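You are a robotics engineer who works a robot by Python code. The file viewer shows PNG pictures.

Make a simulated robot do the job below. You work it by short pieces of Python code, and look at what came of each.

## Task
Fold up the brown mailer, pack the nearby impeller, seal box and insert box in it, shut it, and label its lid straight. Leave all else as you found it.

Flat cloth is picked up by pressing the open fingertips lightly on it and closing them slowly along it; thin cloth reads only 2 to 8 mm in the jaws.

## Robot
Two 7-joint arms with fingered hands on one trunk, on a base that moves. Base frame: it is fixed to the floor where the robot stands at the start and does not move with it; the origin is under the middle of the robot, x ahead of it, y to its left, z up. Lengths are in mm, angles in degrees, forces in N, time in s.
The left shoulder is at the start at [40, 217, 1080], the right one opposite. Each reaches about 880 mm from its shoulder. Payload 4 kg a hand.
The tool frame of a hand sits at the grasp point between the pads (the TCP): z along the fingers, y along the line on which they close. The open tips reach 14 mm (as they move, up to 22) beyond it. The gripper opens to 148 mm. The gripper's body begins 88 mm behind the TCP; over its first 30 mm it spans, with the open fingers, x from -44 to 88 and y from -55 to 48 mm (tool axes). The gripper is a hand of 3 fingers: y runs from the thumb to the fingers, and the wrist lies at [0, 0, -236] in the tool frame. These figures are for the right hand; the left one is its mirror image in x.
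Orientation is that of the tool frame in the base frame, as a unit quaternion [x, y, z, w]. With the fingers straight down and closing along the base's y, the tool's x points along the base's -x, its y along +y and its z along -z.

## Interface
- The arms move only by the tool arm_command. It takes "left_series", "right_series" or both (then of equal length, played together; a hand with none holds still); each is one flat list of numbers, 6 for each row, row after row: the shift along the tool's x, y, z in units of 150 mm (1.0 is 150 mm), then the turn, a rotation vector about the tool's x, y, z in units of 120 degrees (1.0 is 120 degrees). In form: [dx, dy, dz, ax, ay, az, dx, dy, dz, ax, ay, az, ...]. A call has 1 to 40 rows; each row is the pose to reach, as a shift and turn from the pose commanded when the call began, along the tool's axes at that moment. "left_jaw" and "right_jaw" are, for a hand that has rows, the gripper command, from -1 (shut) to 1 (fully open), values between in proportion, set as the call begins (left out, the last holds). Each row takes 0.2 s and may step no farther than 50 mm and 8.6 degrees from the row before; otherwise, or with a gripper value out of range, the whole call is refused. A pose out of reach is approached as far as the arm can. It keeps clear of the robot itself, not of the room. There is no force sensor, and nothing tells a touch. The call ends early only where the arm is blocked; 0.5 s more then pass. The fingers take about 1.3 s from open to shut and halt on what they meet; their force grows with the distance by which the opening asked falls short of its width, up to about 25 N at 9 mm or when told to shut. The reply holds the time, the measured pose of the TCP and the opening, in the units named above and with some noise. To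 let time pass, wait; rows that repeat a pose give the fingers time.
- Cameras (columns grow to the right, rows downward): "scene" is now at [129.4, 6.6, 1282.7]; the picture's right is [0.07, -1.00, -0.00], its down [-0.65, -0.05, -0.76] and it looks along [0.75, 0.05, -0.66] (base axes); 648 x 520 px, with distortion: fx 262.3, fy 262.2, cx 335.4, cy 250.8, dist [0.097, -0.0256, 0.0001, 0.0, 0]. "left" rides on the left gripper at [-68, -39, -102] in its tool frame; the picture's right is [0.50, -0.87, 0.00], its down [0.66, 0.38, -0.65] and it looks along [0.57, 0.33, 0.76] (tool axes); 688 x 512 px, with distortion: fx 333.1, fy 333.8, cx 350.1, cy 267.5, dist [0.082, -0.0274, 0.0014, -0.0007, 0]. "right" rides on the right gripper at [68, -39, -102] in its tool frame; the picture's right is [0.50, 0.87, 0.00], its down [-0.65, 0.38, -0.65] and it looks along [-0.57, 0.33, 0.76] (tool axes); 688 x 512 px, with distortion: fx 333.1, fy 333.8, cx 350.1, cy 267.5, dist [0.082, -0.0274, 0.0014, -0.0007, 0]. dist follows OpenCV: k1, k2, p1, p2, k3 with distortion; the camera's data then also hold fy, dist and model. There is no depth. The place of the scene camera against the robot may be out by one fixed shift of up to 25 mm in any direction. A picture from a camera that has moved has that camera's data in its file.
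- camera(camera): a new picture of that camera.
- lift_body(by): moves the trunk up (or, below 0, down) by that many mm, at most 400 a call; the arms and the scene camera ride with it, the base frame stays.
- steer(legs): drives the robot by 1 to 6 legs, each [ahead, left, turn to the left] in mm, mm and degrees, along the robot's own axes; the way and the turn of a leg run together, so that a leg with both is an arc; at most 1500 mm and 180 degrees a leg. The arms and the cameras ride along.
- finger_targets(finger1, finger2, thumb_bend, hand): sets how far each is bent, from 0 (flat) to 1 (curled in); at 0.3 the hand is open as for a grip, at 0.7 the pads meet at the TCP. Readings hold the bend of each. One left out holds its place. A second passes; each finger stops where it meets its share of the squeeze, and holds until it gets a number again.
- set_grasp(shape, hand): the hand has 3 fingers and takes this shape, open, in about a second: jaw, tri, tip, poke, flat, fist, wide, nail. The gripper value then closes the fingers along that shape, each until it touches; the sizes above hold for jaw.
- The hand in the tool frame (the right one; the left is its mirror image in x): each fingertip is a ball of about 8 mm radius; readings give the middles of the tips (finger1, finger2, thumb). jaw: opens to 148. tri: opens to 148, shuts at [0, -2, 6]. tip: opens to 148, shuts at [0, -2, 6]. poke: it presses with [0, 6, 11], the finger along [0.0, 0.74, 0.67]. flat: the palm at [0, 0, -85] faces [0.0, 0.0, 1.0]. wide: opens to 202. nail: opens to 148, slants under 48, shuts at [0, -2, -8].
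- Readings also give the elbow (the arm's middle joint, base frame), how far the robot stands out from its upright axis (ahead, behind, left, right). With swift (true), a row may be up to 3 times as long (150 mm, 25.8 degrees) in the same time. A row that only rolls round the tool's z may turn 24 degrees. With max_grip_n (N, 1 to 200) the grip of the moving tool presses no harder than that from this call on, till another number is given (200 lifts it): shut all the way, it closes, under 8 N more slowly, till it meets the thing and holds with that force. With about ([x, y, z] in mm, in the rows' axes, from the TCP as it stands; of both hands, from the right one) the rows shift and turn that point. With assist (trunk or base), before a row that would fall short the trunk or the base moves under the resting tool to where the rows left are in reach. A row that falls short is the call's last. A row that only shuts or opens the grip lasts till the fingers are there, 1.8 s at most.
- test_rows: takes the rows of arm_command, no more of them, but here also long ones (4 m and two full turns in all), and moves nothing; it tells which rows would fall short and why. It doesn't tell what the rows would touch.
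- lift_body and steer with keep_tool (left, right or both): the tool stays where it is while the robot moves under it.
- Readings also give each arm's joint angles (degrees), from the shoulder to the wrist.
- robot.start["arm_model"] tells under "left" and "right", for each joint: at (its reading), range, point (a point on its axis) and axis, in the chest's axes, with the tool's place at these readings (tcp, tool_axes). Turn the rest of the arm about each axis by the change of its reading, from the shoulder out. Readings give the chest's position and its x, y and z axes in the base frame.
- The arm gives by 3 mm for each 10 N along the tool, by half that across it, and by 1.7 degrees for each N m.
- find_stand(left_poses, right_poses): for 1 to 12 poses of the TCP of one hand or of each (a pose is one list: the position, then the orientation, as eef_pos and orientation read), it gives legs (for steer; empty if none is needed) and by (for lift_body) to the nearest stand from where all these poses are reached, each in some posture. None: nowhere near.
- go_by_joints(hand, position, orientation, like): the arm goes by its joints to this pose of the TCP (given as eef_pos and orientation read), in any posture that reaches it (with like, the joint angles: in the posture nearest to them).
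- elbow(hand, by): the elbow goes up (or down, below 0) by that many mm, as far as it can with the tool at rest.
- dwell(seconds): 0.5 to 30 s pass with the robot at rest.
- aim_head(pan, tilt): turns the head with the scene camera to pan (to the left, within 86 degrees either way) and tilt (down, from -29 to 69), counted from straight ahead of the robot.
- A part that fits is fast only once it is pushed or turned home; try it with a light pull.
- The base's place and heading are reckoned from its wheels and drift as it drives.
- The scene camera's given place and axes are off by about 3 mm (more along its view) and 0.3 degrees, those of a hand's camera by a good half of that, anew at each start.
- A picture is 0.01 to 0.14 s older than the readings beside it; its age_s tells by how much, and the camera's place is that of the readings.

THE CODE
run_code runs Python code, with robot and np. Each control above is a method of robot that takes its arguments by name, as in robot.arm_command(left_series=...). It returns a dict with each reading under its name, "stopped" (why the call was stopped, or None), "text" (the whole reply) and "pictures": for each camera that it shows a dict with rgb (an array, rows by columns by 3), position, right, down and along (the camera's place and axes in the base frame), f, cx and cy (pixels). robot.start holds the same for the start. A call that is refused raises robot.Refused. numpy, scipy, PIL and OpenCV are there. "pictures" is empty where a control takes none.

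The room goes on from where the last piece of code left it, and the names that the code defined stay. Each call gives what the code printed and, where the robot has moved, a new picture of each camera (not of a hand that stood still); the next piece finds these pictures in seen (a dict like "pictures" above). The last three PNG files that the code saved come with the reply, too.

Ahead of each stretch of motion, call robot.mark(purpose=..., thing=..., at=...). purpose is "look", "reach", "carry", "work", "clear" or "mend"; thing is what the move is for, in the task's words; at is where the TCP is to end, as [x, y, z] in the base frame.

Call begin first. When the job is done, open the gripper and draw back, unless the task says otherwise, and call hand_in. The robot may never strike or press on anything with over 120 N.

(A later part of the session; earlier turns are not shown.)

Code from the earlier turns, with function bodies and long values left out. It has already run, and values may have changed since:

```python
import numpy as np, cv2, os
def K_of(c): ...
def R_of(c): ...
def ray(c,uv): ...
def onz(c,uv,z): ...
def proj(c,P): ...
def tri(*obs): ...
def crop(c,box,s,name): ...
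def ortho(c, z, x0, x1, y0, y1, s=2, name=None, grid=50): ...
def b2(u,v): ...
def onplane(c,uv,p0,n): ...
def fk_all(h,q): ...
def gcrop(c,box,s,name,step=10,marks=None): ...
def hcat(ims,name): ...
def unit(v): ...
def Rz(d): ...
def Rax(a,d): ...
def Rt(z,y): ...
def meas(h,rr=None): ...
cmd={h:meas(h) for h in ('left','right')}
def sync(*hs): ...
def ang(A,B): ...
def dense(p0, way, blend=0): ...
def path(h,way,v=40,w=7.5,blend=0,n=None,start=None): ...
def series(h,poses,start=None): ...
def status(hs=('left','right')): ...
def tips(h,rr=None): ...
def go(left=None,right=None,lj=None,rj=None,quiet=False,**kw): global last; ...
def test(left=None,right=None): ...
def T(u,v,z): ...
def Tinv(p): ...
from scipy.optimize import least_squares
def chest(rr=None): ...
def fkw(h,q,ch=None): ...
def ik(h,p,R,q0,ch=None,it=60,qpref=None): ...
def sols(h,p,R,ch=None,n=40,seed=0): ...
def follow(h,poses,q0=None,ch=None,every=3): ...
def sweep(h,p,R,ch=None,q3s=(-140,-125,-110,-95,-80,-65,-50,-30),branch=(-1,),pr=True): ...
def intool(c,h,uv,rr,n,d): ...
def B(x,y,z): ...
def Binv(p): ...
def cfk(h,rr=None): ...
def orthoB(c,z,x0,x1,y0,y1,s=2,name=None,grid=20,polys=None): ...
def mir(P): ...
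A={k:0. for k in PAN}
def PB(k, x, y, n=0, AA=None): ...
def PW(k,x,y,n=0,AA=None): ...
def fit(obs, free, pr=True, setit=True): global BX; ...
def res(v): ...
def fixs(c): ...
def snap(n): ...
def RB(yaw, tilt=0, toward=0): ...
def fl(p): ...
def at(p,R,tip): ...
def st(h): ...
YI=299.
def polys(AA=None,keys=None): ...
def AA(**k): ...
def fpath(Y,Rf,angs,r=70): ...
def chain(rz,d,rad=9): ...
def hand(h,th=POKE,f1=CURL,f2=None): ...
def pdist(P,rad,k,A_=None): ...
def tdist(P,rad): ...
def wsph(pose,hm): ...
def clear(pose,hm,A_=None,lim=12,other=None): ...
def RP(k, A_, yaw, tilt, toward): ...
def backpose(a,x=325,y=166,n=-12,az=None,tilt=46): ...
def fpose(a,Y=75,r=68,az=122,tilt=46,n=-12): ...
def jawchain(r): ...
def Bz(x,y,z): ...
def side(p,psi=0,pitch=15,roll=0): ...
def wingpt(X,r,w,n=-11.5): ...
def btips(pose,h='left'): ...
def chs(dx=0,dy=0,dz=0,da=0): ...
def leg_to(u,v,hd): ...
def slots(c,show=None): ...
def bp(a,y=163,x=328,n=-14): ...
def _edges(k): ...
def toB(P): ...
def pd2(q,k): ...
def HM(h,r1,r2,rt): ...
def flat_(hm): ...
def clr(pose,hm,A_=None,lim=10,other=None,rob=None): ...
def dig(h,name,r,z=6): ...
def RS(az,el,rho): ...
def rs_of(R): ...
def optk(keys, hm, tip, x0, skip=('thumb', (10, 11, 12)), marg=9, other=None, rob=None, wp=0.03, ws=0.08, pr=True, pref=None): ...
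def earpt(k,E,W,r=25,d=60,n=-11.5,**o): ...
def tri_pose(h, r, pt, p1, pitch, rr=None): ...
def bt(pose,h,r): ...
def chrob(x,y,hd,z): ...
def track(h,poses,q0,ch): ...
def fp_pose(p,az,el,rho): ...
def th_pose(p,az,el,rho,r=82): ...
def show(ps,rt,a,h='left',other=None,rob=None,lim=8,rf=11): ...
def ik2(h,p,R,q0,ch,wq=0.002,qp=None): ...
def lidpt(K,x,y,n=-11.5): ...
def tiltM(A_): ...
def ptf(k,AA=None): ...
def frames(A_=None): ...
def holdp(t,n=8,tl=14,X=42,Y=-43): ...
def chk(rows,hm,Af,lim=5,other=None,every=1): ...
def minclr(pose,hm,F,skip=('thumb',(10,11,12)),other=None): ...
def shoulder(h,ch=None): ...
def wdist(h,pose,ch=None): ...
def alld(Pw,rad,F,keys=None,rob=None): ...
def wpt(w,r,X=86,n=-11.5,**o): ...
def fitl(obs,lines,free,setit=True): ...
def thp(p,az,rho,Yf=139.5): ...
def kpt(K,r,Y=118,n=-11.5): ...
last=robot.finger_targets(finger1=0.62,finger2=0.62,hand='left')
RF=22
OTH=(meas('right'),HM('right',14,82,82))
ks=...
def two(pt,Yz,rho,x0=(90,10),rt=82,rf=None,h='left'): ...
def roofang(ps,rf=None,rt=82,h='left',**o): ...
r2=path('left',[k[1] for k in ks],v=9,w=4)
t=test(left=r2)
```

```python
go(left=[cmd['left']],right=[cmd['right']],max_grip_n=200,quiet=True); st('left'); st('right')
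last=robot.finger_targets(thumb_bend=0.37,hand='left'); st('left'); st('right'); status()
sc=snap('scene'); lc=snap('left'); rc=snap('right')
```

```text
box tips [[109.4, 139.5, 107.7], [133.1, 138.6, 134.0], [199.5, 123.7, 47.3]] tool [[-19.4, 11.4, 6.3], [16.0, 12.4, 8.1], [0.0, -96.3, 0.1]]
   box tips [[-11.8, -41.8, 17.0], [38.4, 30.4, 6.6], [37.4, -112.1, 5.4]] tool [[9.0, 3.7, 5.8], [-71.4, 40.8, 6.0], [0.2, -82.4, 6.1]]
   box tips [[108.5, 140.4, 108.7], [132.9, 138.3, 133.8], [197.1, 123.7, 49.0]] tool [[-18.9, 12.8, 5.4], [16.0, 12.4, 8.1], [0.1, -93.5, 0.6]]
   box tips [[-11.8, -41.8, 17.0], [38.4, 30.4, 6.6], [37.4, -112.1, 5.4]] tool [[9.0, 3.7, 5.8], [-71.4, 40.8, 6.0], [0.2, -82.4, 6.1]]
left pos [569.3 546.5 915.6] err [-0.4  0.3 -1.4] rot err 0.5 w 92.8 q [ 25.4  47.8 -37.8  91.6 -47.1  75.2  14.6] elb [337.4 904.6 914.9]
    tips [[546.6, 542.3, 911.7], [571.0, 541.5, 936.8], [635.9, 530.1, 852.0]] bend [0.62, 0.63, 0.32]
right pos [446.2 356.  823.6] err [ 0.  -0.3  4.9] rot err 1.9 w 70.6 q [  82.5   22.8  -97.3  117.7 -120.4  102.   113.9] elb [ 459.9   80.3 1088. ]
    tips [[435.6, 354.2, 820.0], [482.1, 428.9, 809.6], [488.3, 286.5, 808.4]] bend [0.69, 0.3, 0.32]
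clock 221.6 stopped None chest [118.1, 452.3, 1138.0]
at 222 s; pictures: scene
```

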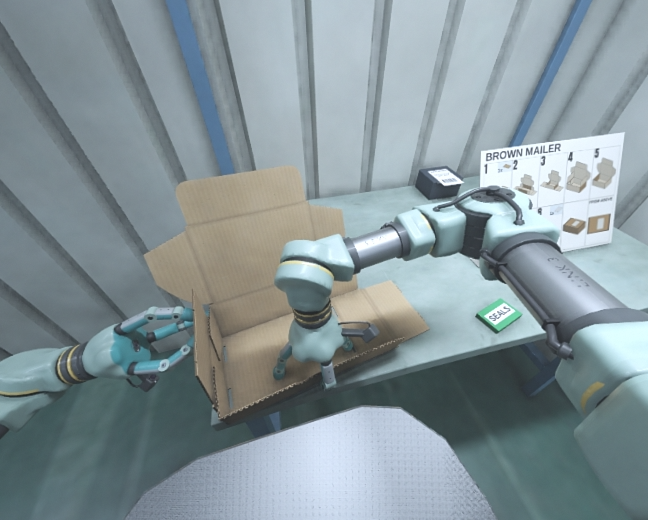

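```python
last=robot.dwell(seconds=2); st('left'); st('right'); print(last['left_bend'],last['right_bend'])
sc=snap('scene'); lc=snap('left'); rc=snap('right')
A.update(K=73.,F=77.)
gcrop(sc,(130,150,430,450),3.8,'/tmp/a.png',step=10,marks=polys(keys=['KL','FL','OL','IL','F','K','lid','DL']));
gcrop(lc,(0,0,688,512),1.7,'/tmp/b.png',step=20,marks=polys(keys=['KL','OL','IL','DL']));
```

```text
box tips [[108.6, 140.4, 108.7], [133.0, 138.3, 133.8], [197.2, 123.7, 49.0]] tool [[-18.9, 12.8, 5.4], [16.0, 12.4, 8.1], [0.1, -93.5, 0.6]]
   box tips [[-11.8, -41.8, 17.0], [38.4, 30.4, 6.6], [37.4, -112.1, 5.4]] tool [[9.0, 3.7, 5.8], [-71.4, 40.8, 6.0], [0.2, -82.4, 6.1]]
[0.62, 0.63, 0.32] [0.69, 0.3, 0.32]
at 224 s; pictures: scene, a.png, b.png
```

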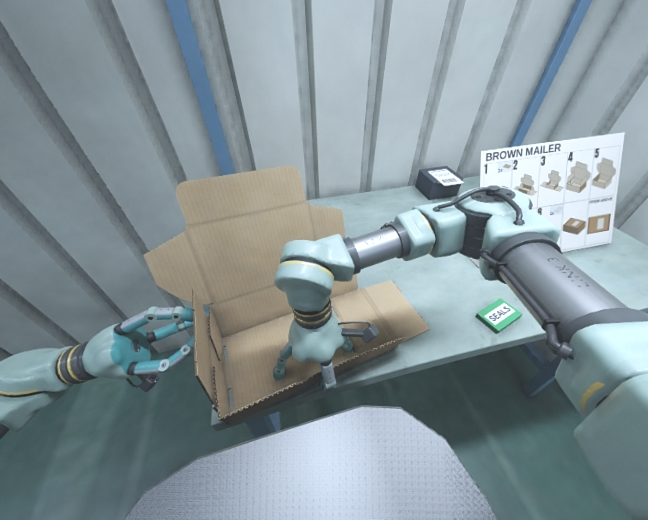

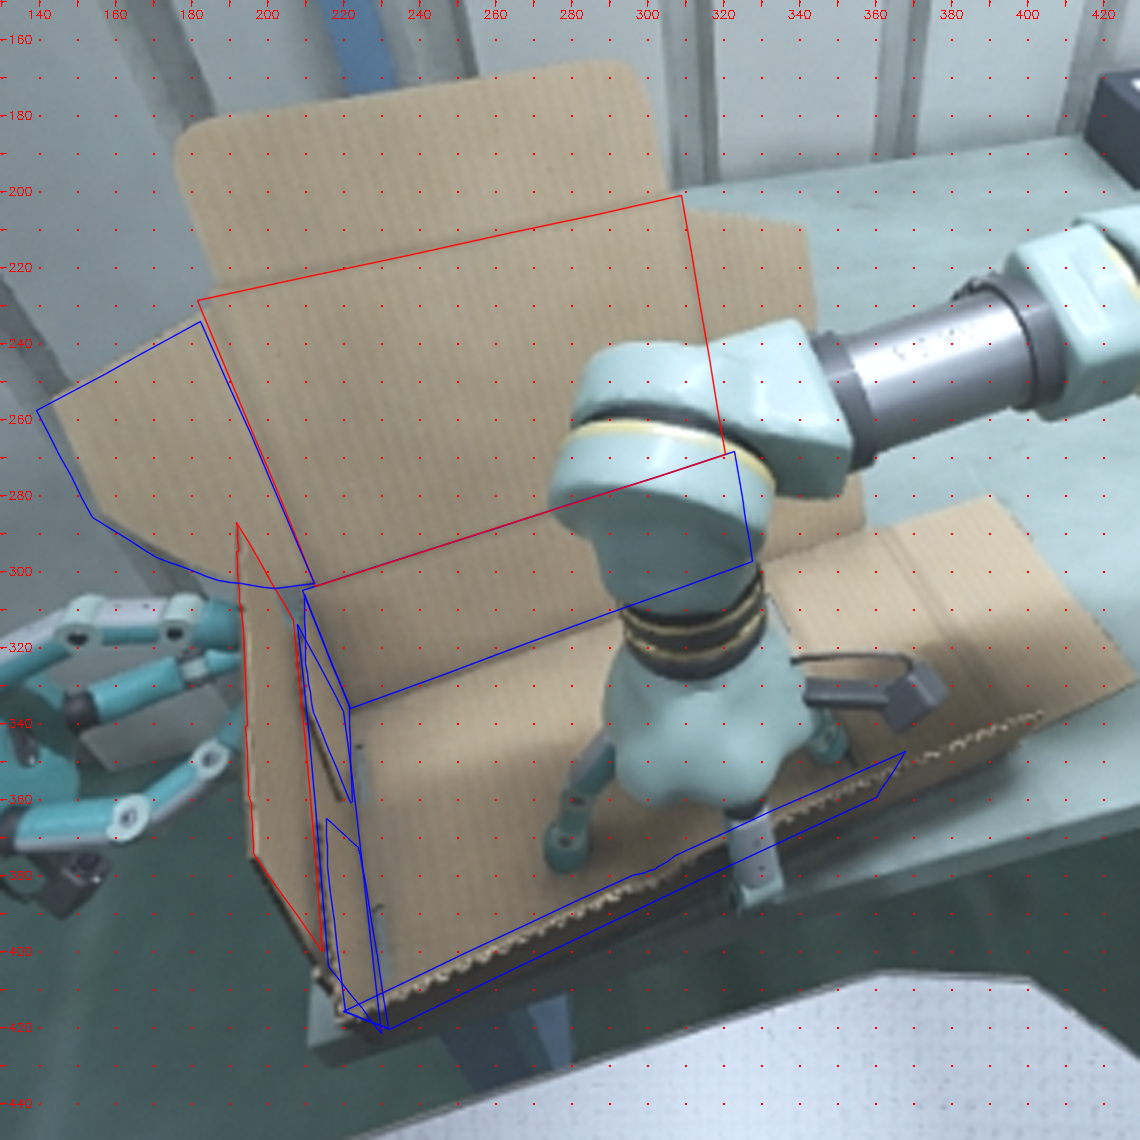

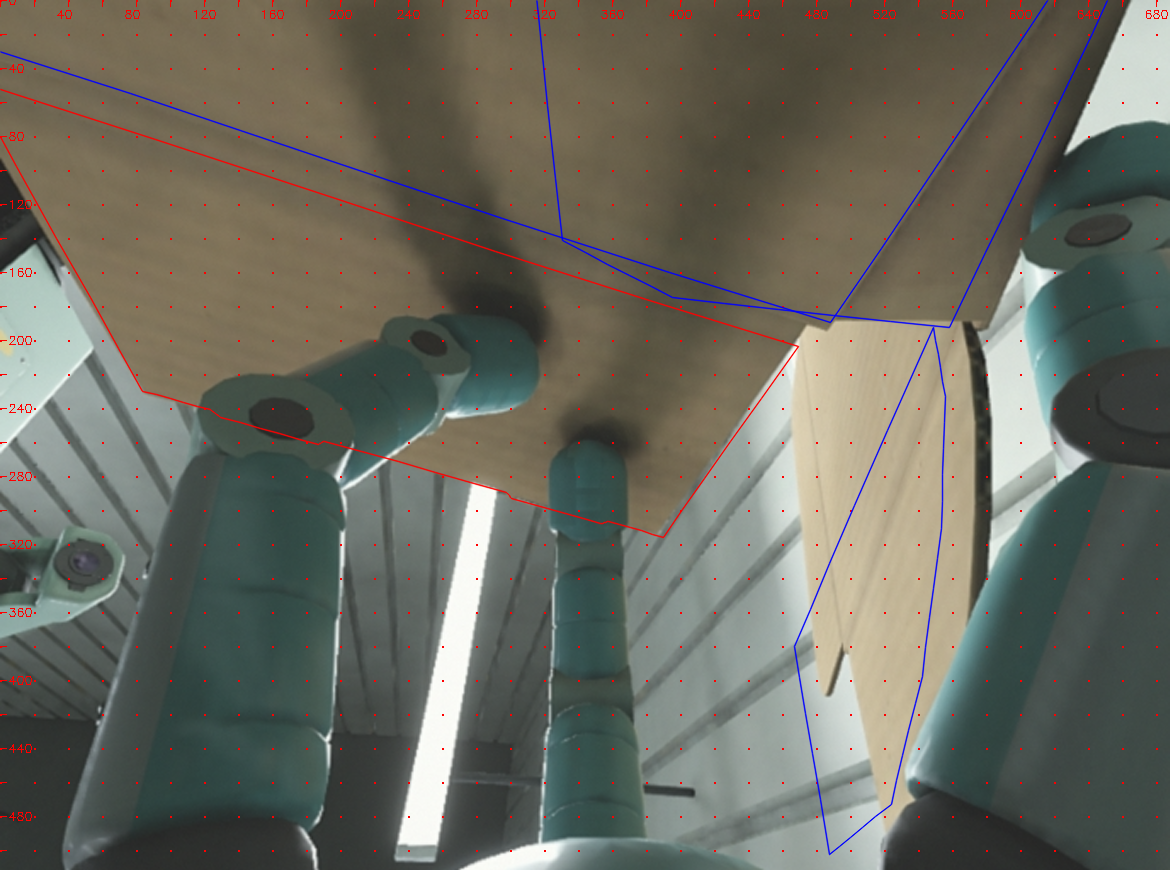

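```python
RP_=[th_pose((181,117,62),82,-11,-46),th_pose((180,116.5,61),87,-1,-46),th_pose((180,116.5,59),90,5,-46.5)]
for ps in RP_: ph=roofang(ps); print(ph,end=' '); show(ps,82,AA(K=82,RL=ph/2,IL=ph/2),other=OTH,lim=7,rf=RF)
r3=path('left',RP_,v=7,w=3.5)
robot.mark(purpose='work',thing='left inner wall of the brown mailer',at=[float(x) for x in r3[-1][0]])
go(left=r3); st('left'); st('right'); status(['right'])
sc=snap('scene'); lc=snap('left'); rc=snap('right')
gcrop(sc,(150,260,310,440),6,'/tmp/a.png',step=10);
```

```text
4.0 [ 82. -11. -46.] f1 [103, 138, 112] f2 [130, 139, 139] th [181, 117, 62] | thumb11-K -9, thumb11-KL -7, thumb10-OL 0, f112-IL 0, f212-IL 4
40.0 [ 87.  -1. -46.] f1 [100, 122, 112] f2 [126, 121, 139] th [180, 117, 61] | thumb11-K -9, thumb10-KL -8, thumb10-OL -2, f112-IL 0
61.0 [ 90.   5. -46.] f1 [99, 112, 109] f2 [126, 110, 137] th [180, 117, 59] | thumb11-K -8, thumb10-KL -8, thumb10-OL -2, f112-IL 0
left pos [560.3 521.5 919.2] err [0.6 1.4 0.4] rot err 0.4 w 91.4 q [ 26.8  55.2 -41.1 109.6 -54.9  49.   39.1] elb [335.1 939.  951. ]
    tips [[540.8, 515.6, 912.7], [564.1, 512.3, 939.3], [627.5, 531.5, 854.9]] bend [0.64, 0.63, 0.32]
clock 225.6 stopped None chest [118.7, 453.2, 1137.2]
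   box tips [[101.5, 114.0, 109.7], [124.5, 109.5, 136.3], [188.8, 125.5, 51.9]] tool [[-17.9, 10.3, 5.4], [17.5, 11.9, 7.6], [-0.9, -93.5, -0.6]]
   box tips [[-11.9, -41.8, 17.0], [38.3, 30.4, 6.6], [37.3, -112.1, 5.4]] tool [[9.0, 3.7, 5.8], [-71.4, 40.8, 6.0], [0.2, -82.4, 6.1]]
right pos [446.1 356.  823.6] err [-0.1 -0.3  4.9] rot err 1.9 w 70.5 q [  82.6   22.9  -97.3  117.8 -120.4  101.9  113.8] elb [ 460.8   81.6 1091.4]
    tips [[435.5, 354.2, 820.0], [482.0, 428.9, 809.6], [488.2, 286.5, 808.4]] bend [0.69, 0.3, 0.32]
clock 225.6 stopped None chest [118.7, 453.2, 1137.2]
at 226 s; pictures: scene, left, a.png
```

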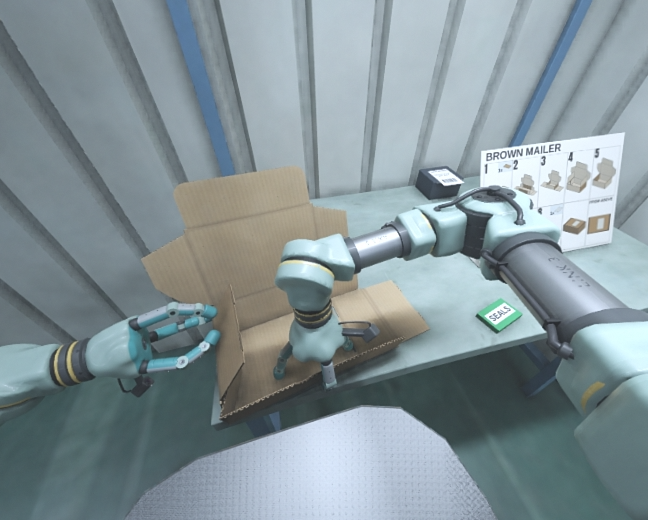

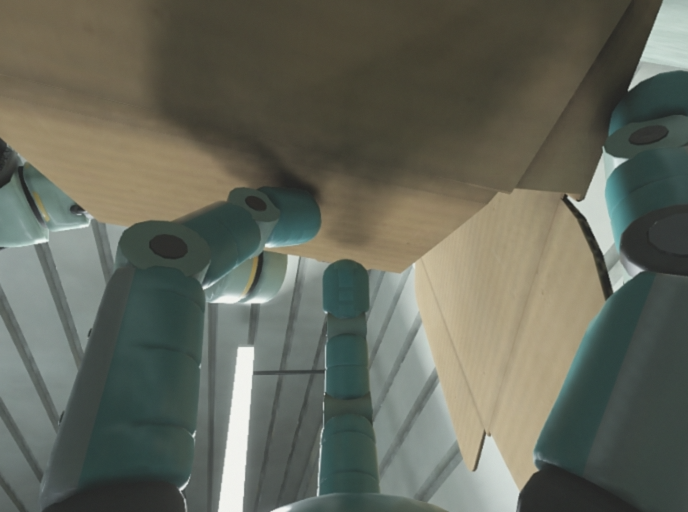

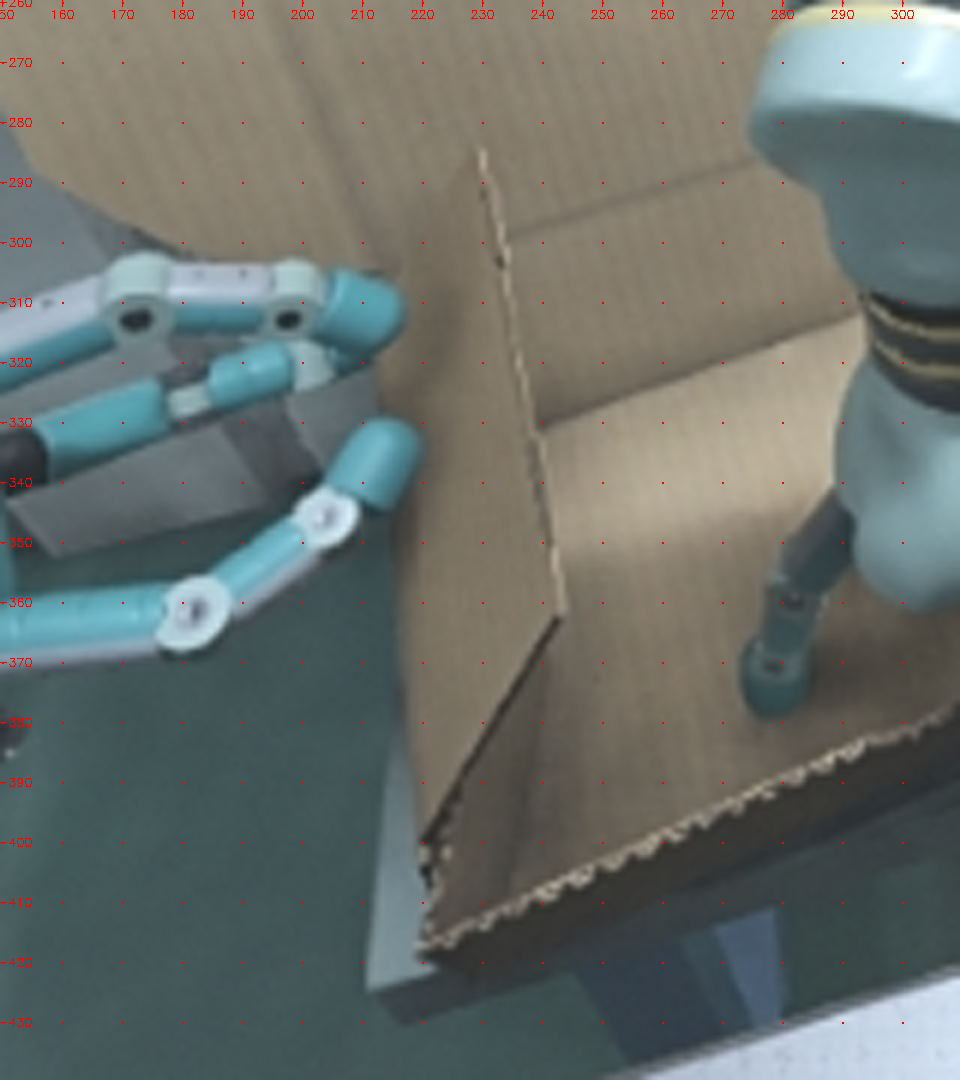

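```python
A.update(K=76.,F=75.,OL=95.,RL=20.,IL=20.,FL=95.,KL=95.)
obs=[(sc,(243.5,362),'IL',5,YI,-1.5),(sc,(230,284.5),'IL',166.5,YI,-1.5),(sc,(141,259),'DL',388,193.3),(sc,(219.5,418),'F',-83,126,-1.5),(lc,(401,273),'IL',166.5,YI,-3),(lc,(513,192),'OL',172.5,211,-3),(lc,(477,471),'DL',388,193.3) ][:6]+[(lc,(585,199),'KL',253.5,124.7,-3)]
fitl(obs,[],['K','F','OL','RL','IL'])
gcrop(rc,(200,330,520,512),3.8,'/tmp/b.png',step=20,marks=polys(keys=['KL','FL']));
gcrop(lc,(0,0,688,512),1.7,'/tmp/c.png',step=20,marks=polys(keys=['KL','OL','IL','DL']));
gcrop(sc,(130,220,310,440),5,'/tmp/a.png',step=10,marks=polys(keys=['KL','FL','OL','IL','F','K','DL']));
```

```text
o [445.3 396.6   0. ] T [  12.8 -150.9] a 2.9 {'K': 75, 'F': 76, 'OL': 98, 'RL': -47, 'IL': 77} res [0.9 2.6 3.1 0.4 4.1 0.4 2.1] []
at 226 s; pictures: b.png, c.png, a.png
```

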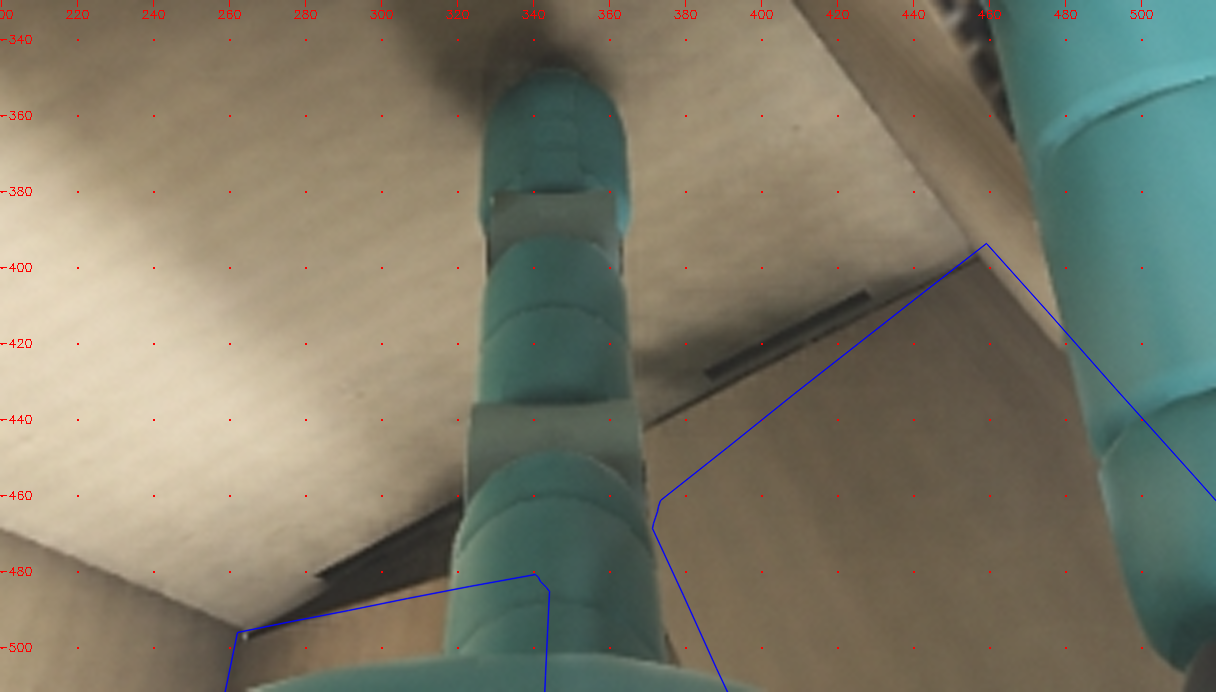

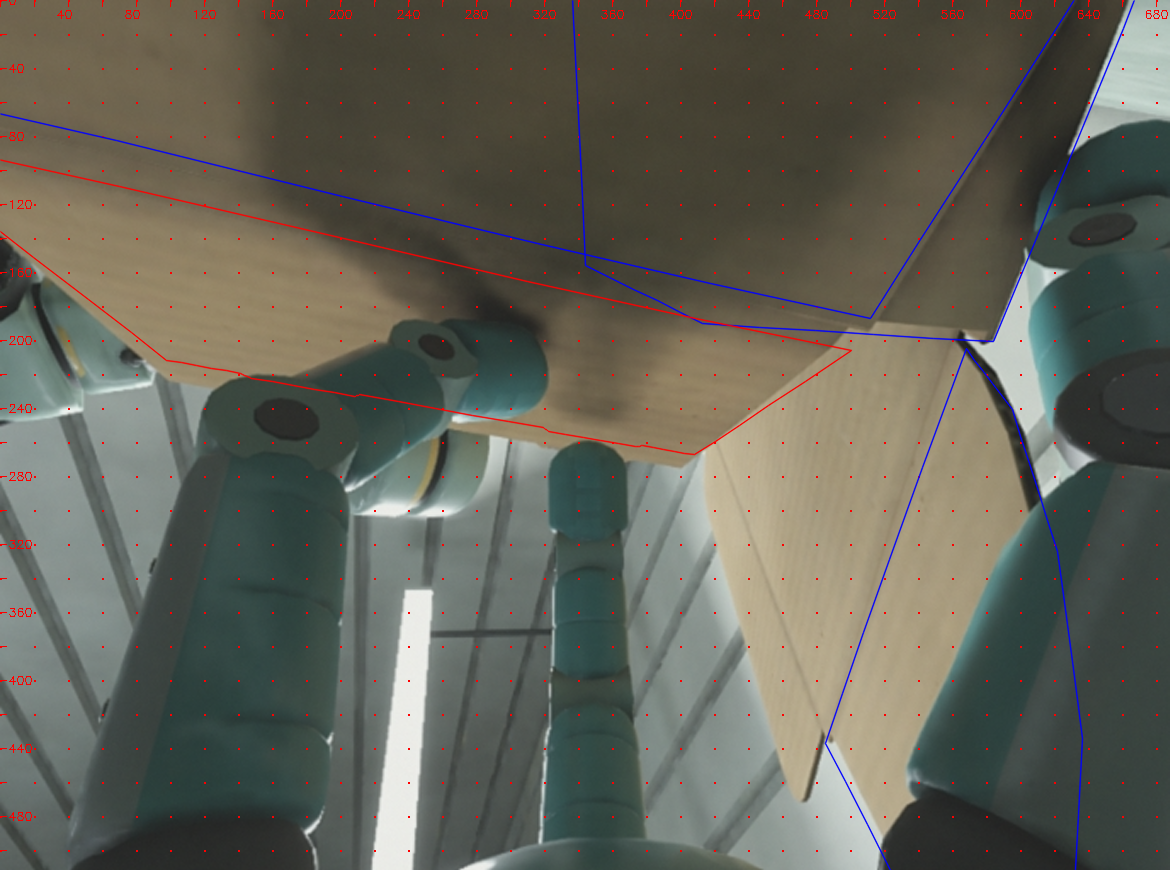

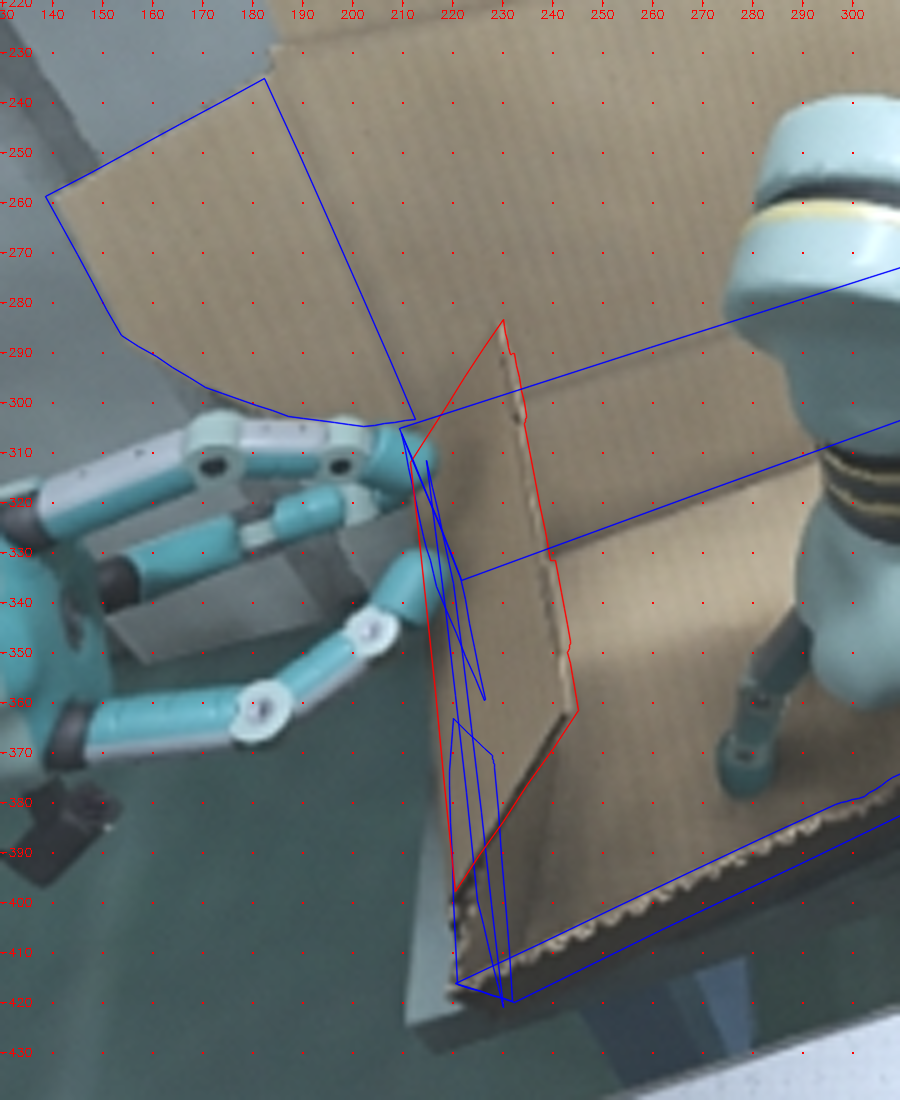

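```python
A.update(RL=14.,IL=14.,OL=97.)
RP2=[th_pose((180,114,56),91,11,-47),th_pose((181,113,52),93,18,-47),th_pose((181,113,48),93,24,-47)]
for ps in RP2: ph=roofang(ps,OL=95); print(ph,end=' '); show(ps,93,AA(K=78,OL=95,RL=ph/2,IL=ph/2),other=OTH,lim=7,rf=RF)
r4=path('left',RP2,v=6,w=3.5)
t=test(left=r4)
if 'every row' in t['text']:
    go(left=r4); st('left'); st('right'); status(['right'])
    sc=snap('scene'); lc=snap('left'); rc=snap('right')
    gcrop(sc,(150,260,310,440),6,'/tmp/a.png',step=10); gcrop(rc,(200,330,520,512),3.5,'/tmp/b.png',step=20);
```

```text
66.0 [ 91.  11. -47.] f1 [99, 103, 105] f2 [125, 98, 132] th [188, 116, 49] | thumb11-K -9, thumb10-KL -9, thumb9-OL 1, f19-RL 5, f112-IL 0
85.0 [ 93.  18. -47.] f1 [101, 93, 99] f2 [127, 86, 126] th [189, 116, 45] | thumb11-K -8, thumb10-KL -9, thumb9-OL 0, f18-RL 3, f111-IL 0
98.0 [ 93.  24. -47.] f1 [101, 89, 93] f2 [128, 79, 119] th [189, 116, 41] | thumb10-K -8, thumb10-KL -8, thumb9-OL -0, f17-RL 2, f111-IL 0
every row is in reach
left fingertips at the last pose, as now bent (base frame): [[540.0, 490.0, 895.0], [566.0, 480.0, 918.0], [627.0, 529.0, 845.0]]
left pos [561.6 497.3 908. ] err [-0.8  2.   3.5] rot err 0.5 w 93.6 q [ 47.6  58.7 -61.2 119.3 -84.3  40.3  79.1] elb [ 380.9  939.6 1004.6]
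    tips [[543.1, 491.4, 904.8], [566.3, 482.2, 924.0], [629.1, 531.6, 850.4]] bend [0.65, 0.63, 0.32]
clock 227.9 stopped None chest [116.1, 453.1, 1137.1]
   box tips [[102.5, 89.7, 101.8], [125.2, 79.3, 121.0], [190.4, 125.5, 47.4]] tool [[-13.8, 13.2, 4.9], [17.5, 11.9, 7.6], [0.9, -95.1, -1.0]]
   box tips [[-12.1, -41.9, 16.8], [38.0, 30.4, 6.4], [37.3, -112.0, 5.4]] tool [[9.0, 3.7, 5.8], [-71.4, 40.8, 6.0], [0.2, -82.4, 6.1]]
right pos [445.9 356.  823.5] err [-0.3 -0.3  4.8] rot err 1.9 w 70.5 q [  82.5   22.9  -97.3  117.6 -120.4  101.9  113.7] elb [ 460.8   81.6 1091.4]
    tips [[435.3, 354.2, 819.8], [481.6, 428.9, 809.4], [488.1, 286.6, 808.4]] bend [0.69, 0.3, 0.32]
clock 227.9 stopped None chest [116.1, 453.1, 1137.1]
at 228 s; pictures: scene, left, a.png, b.png
```

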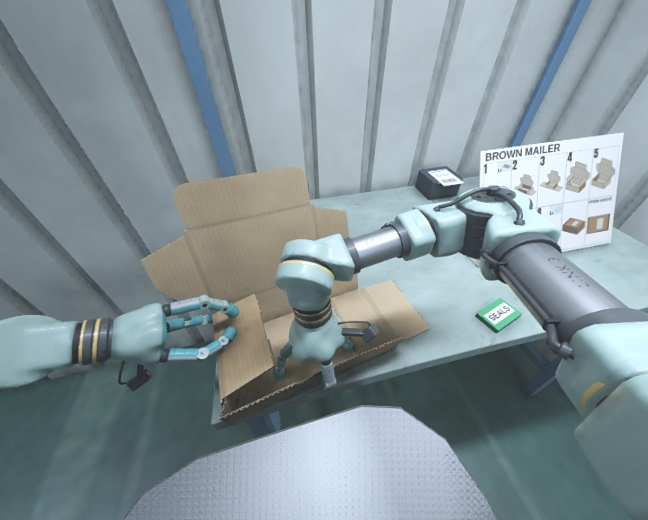

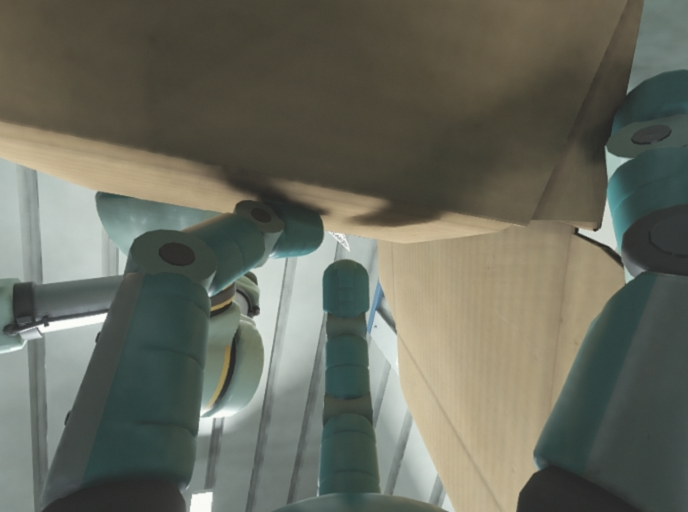

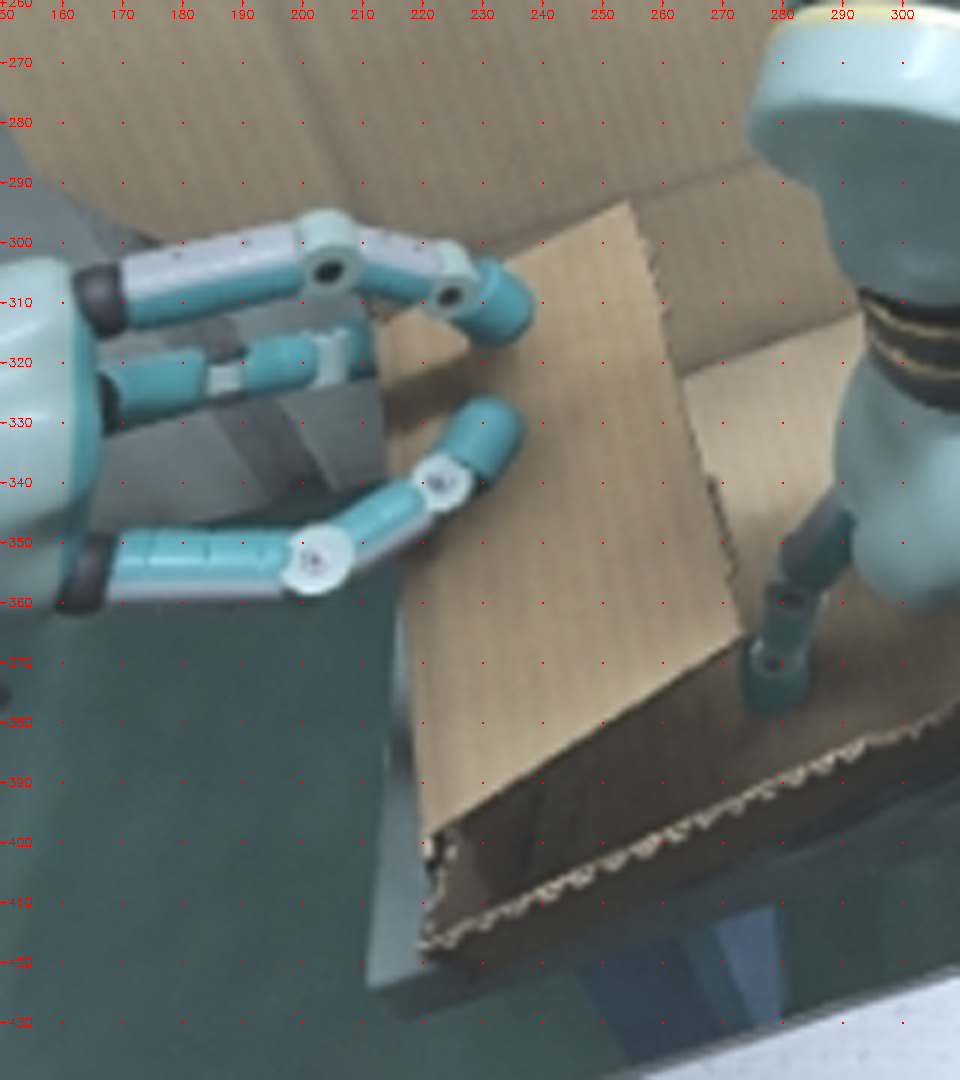

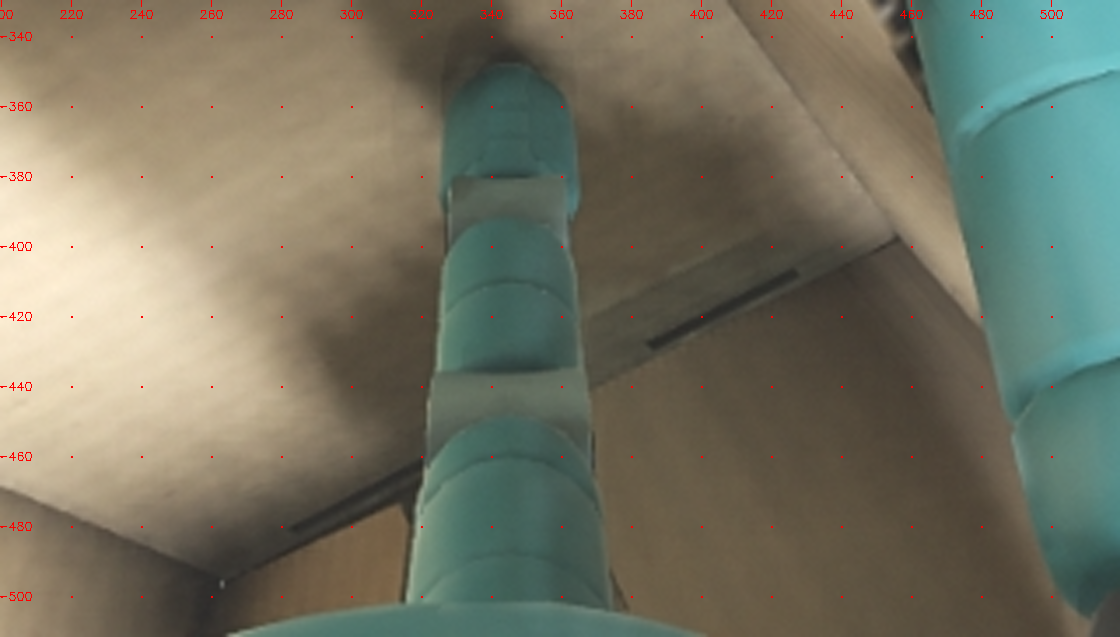

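```python
A.update(RL=38.,IL=38.,OL=96.,K=76.,FL=106.,KL=104.)
fitl([(sc,(273.5,365.5),'IL',5,YI,-3),(sc,(254.5,293),'IL',166.5,YI,-3),(sc,(141,259),'DL',388,193.3),(lc,(533,220),'OL',172.5,211,-3)],[],['K','OL','IL'])
def f1p(p,az,el,rho,h='left'): return at(Bz(*p),RS(az,el,rho),dig(h,'f1',RF))
print(toB(cmd['left'][0]+cmd['left'][1]@dig('left','f1',RF)))
K5=[f1p((101,88,92),93,36,-45),f1p((93,88,91),95,47,-28),f1p((82,87,91),96,54,-6)]
for ps in K5: ph=roofang(ps,OL=92); print(ph,end=' '); show(ps,70,AA(K=78,OL=92,RL=ph/2,IL=ph/2,FL=95,KL=95),other=OTH,lim=8,rf=RF)
r5=path('left',K5,v=8,w=5,blend=3); follow('left',r5,every=3); t=test(left=r5)
```

```text
o [445.3 396.6   0. ] T [  12.8 -150.9] a 2.9 {'K': 75, 'OL': 96, 'IL': 36} res [1.2 0.7 2.7 2.5] []
[101.2  88.7  93.2]
100.0 [ 93.  36. -45.] f1 [101, 88, 92] f2 [129, 74, 114] th [170, 117, 57] | thumb11-K 4, thumb11-KL -8, thumb10-OL -9, f112-IL 0
102.0 [ 95.  47. -28.] f1 [93, 88, 91] f2 [128, 78, 103] th [144, 138, 48] | thumb12-KL 6, thumb12-OL 1, f112-IL 0
102.0 [96. 54. -6.] f1 [82, 87, 91] f2 [120, 88, 93] th [103, 153, 45] | f112-IL 0, f212-IL 3
0 [562.5 494.5 904. ] q [ 52.  57. -65. 119. -91.  44.  86.] e 0 0 elb [ 390.  935. 1013.] wr [ 541.  700. 1017.]
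3 [560.1 494.5 901.4] q [  61.   55.  -70.  122. -105.   54.  107.] e 0 0 elb [ 413.  924. 1036.] wr [ 538.  675. 1051.]
6 [554.8 496.8 897.9] q [  65.   53.  -72.  124. -113.   63.  125.] e 0 0 elb [ 428.  914. 1046.] wr [ 533.  656. 1070.]
9 [546.5 499.6 895.3] q [  67.   52.  -72.  126. -118.   69.  142.] e 0 0 elb [ 434.  908. 1048.] wr [ 523.  646. 1079.]
11 [540.9 501.4 893.6] q [  67.   51.  -72.  127. -120.   74.  151.] e 0 0 elb [ 439.  903. 1049.] wr [ 520.  638. 1084.]
every row is in reach
left fingertips at the last pose, as now bent (base frame): [[528.0, 487.0, 894.0], [558.0, 488.0, 893.0], [538.0, 579.0, 838.0]]
at 228 s; pictures: scene
```

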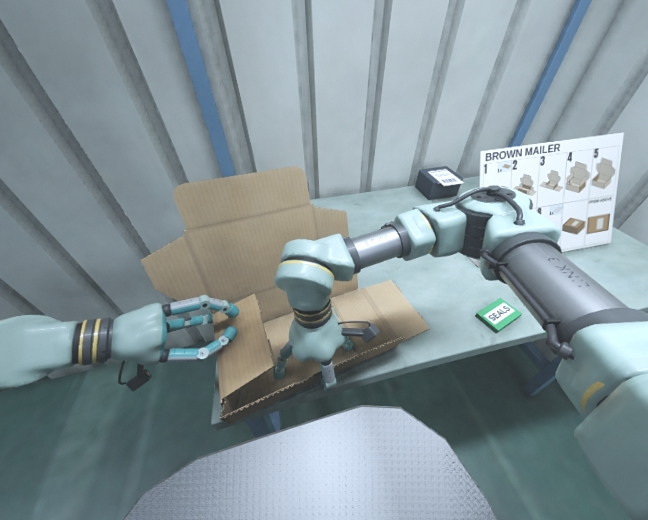

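```python
K5=[f1p((102,88,92),103,36,-56),f1p((100,88,91),104,45,-48),f1p((90,87,91),100,52,-26),f1p((82,86,91),96,55,-9)]
for ps,rt in zip(K5,(90,75,70,70)): ph=roofang(ps,OL=92); print(ph,end=' '); show(ps,rt,AA(K=78,OL=92,RL=ph/2,IL=ph/2,FL=95,KL=95),other=OTH,lim=8,rf=RF)
r5=path('left',K5,v=8,w=5,blend=3)
def mp(p,az,el,rho,rf=10): return at(Bz(*p),RS(az,el,rho),[0,rf/2,6])
K6=[(mp((98,90,80),96,62,-9),45),(mp((98,92,62),98,70,-11),42),(mp((98,99,45),100,76,-13),34),(mp((98,111,34),102,80,-15),22)]
for ps,rt in K6: ph=roofang(ps,rf=11,OL=90); print(ph,end=' '); show(ps,rt,AA(K=88,F=88,OL=90,RL=ph/2,IL=ph/2,FL=90,KL=90),other=OTH,lim=8,rf=11)
r6=path('left',[k[0] for k in K6],v=8,w=5,start=r5[-1])
follow('left',r5+r6,every=4); t=test(left=r5+r6)
```

```text
100.0 [103.  36. -56.] f1 [102, 88, 92] f2 [127, 75, 118] th [189, 133, 59] | thumb12-K -0, thumb12-KL -1, thumb10-OL 6, f16-RL 7, f111-IL 0
102.0 [104.  45. -48.] f1 [100, 88, 91] f2 [130, 75, 111] th [167, 136, 60] | thumb12-KL 2, thumb12-OL -1, f112-IL 0
102.0 [100.  52. -26.] f1 [90, 87, 91] f2 [126, 80, 101] th [133, 146, 51] | f112-IL 0
101.0 [96. 55. -9.] f1 [82, 86, 91] f2 [120, 85, 94] th [107, 152, 47] | f112-IL 0, f212-IL 4
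122.0 [96. 62. -9.] f1 [88, 90, 80] f2 [107, 89, 81] th [101, 134, 57] | thumb12-KL -2, thumb12-OL -5, f112-IL 0, f212-IL 2
146.0 [ 98.  70. -11.] f1 [88, 92, 62] f2 [107, 91, 63] th [101, 136, 46] | thumb12-KL 0, thumb12-OL -3, f112-IL 0, f212-IL 1
165.0 [100.  76. -13.] f1 [88, 99, 45] f2 [107, 98, 46] th [100, 137, 36] | thumb12-KL 1, thumb12-OL -2, f112-IL 0, f212-IL 1
182.0 [102.  80. -15.] f1 [88, 111, 34] f2 [107, 110, 35] th [99, 138, 29] | thumb12-KL 2, thumb12-OL -2, thumb12-IL 7, f110-FL 7, f112-KL 7, f111-IL 0, f212-KL 7, f211-IL 1
0 [562.3 495.  905.1] q [ 52.  58. -65. 121. -94.  40.  89.] e 0 0 elb [ 385.  939. 1013.] wr [ 531.  701. 1015.]
4 [561.2 494.9 904. ] q [  62.   55.  -71.  128. -122.   57.  118.] e 0 0 elb [ 416.  923. 1038.] wr [ 511.  662. 1063.]
8 [553.4 497.1 899. ] q [  66.   52.  -71.  128. -123.   70.  133.] e 0 0 elb [ 434.  907. 1044.] wr [ 516.  643. 1081.]
12 [541.6 499.6 894.4] q [  66.   50.  -70.  127. -122.   77.  148.] e 0 0 elb [ 442.  898. 1043.] wr [ 521.  633. 1087.]
16 [538.1 501.1 866.6] q [  74.   42.  -80.  124. -130.   92.  150.] e 0 0 elb [ 482.  852. 1064.] wr [ 523.  577. 1089.]
20 [537.3 518.4 842.1] q [  77.   39.  -86.  122. -133.   98.  149.] e 0 0 elb [ 493.  835. 1072.] wr [ 527.  558. 1074.]
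every row is in reach
left fingertips at the last pose, as now bent (base frame): [[524.0, 505.0, 837.0], [554.0, 505.0, 835.0], [537.0, 612.0, 826.0]]
at 228 s; pictures: scene
```

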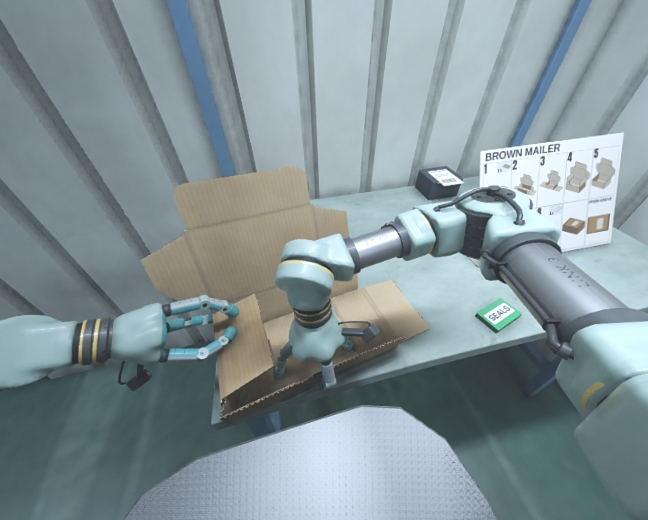

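```python
K5=[f1p((102,88,91),104,38,-57),f1p((100,88,90),105,47,-49),f1p((90,87,90),100,53,-26),f1p((82,86,90),96,55,-9)]
r5=path('left',K5,v=8,w=5,blend=3)
robot.mark(purpose='work',thing='left inner wall of the brown mailer',at=[float(x) for x in r5[-1][0]])
go(left=r5); st('left'); st('right'); status(['right'])
sc=snap('scene'); lc=snap('left'); rc=snap('right')
gcrop(sc,(130,230,330,440),5,'/tmp/a.png',step=10); gcrop(rc,(200,330,520,512),3.5,'/tmp/b.png',step=20);
```

```text
left pos [545.1 499.  902.7] err [ 3.5 -0.6  9.3] rot err 1.2 w 82.7 q [  64.7   50.3  -67.   128.6 -123.5   78.4  148. ] elb [ 442.6  899.5 1041.7]
    tips [[530.0, 493.1, 905.3], [567.6, 479.7, 907.4], [548.8, 571.2, 850.2]] bend [0.68, 0.58, 0.35]
clock 231.0 stopped None chest [117.3, 452.0, 1139.5]
   box tips [[89.5, 92.1, 102.3], [126.3, 76.7, 104.4], [112.3, 169.1, 47.2]] tool [[-14.9, 6.8, -0.3], [22.2, 17.7, 9.7], [0.4, -89.3, 1.5]]
   box tips [[-12.1, -42.1, 16.8], [38.0, 30.2, 6.4], [37.3, -112.2, 5.4]] tool [[9.0, 3.7, 5.8], [-71.4, 40.8, 6.0], [0.2, -82.4, 6.1]]
right pos [445.9 355.8 823.5] err [-0.3 -0.5  4.8] rot err 1.9 w 70.6 q [  82.4   22.7  -97.5  117.6 -120.6  101.8  113.8] elb [ 460.4   82.8 1089.1]
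    tips [[435.3, 354.0, 819.8], [481.6, 428.7, 809.4], [488.1, 286.4, 808.4]] bend [0.69, 0.3, 0.32]
clock 231.0 stopped None chest [117.3, 452.0, 1139.5]
at 231 s; pictures: scene, left, a.png, b.png
```

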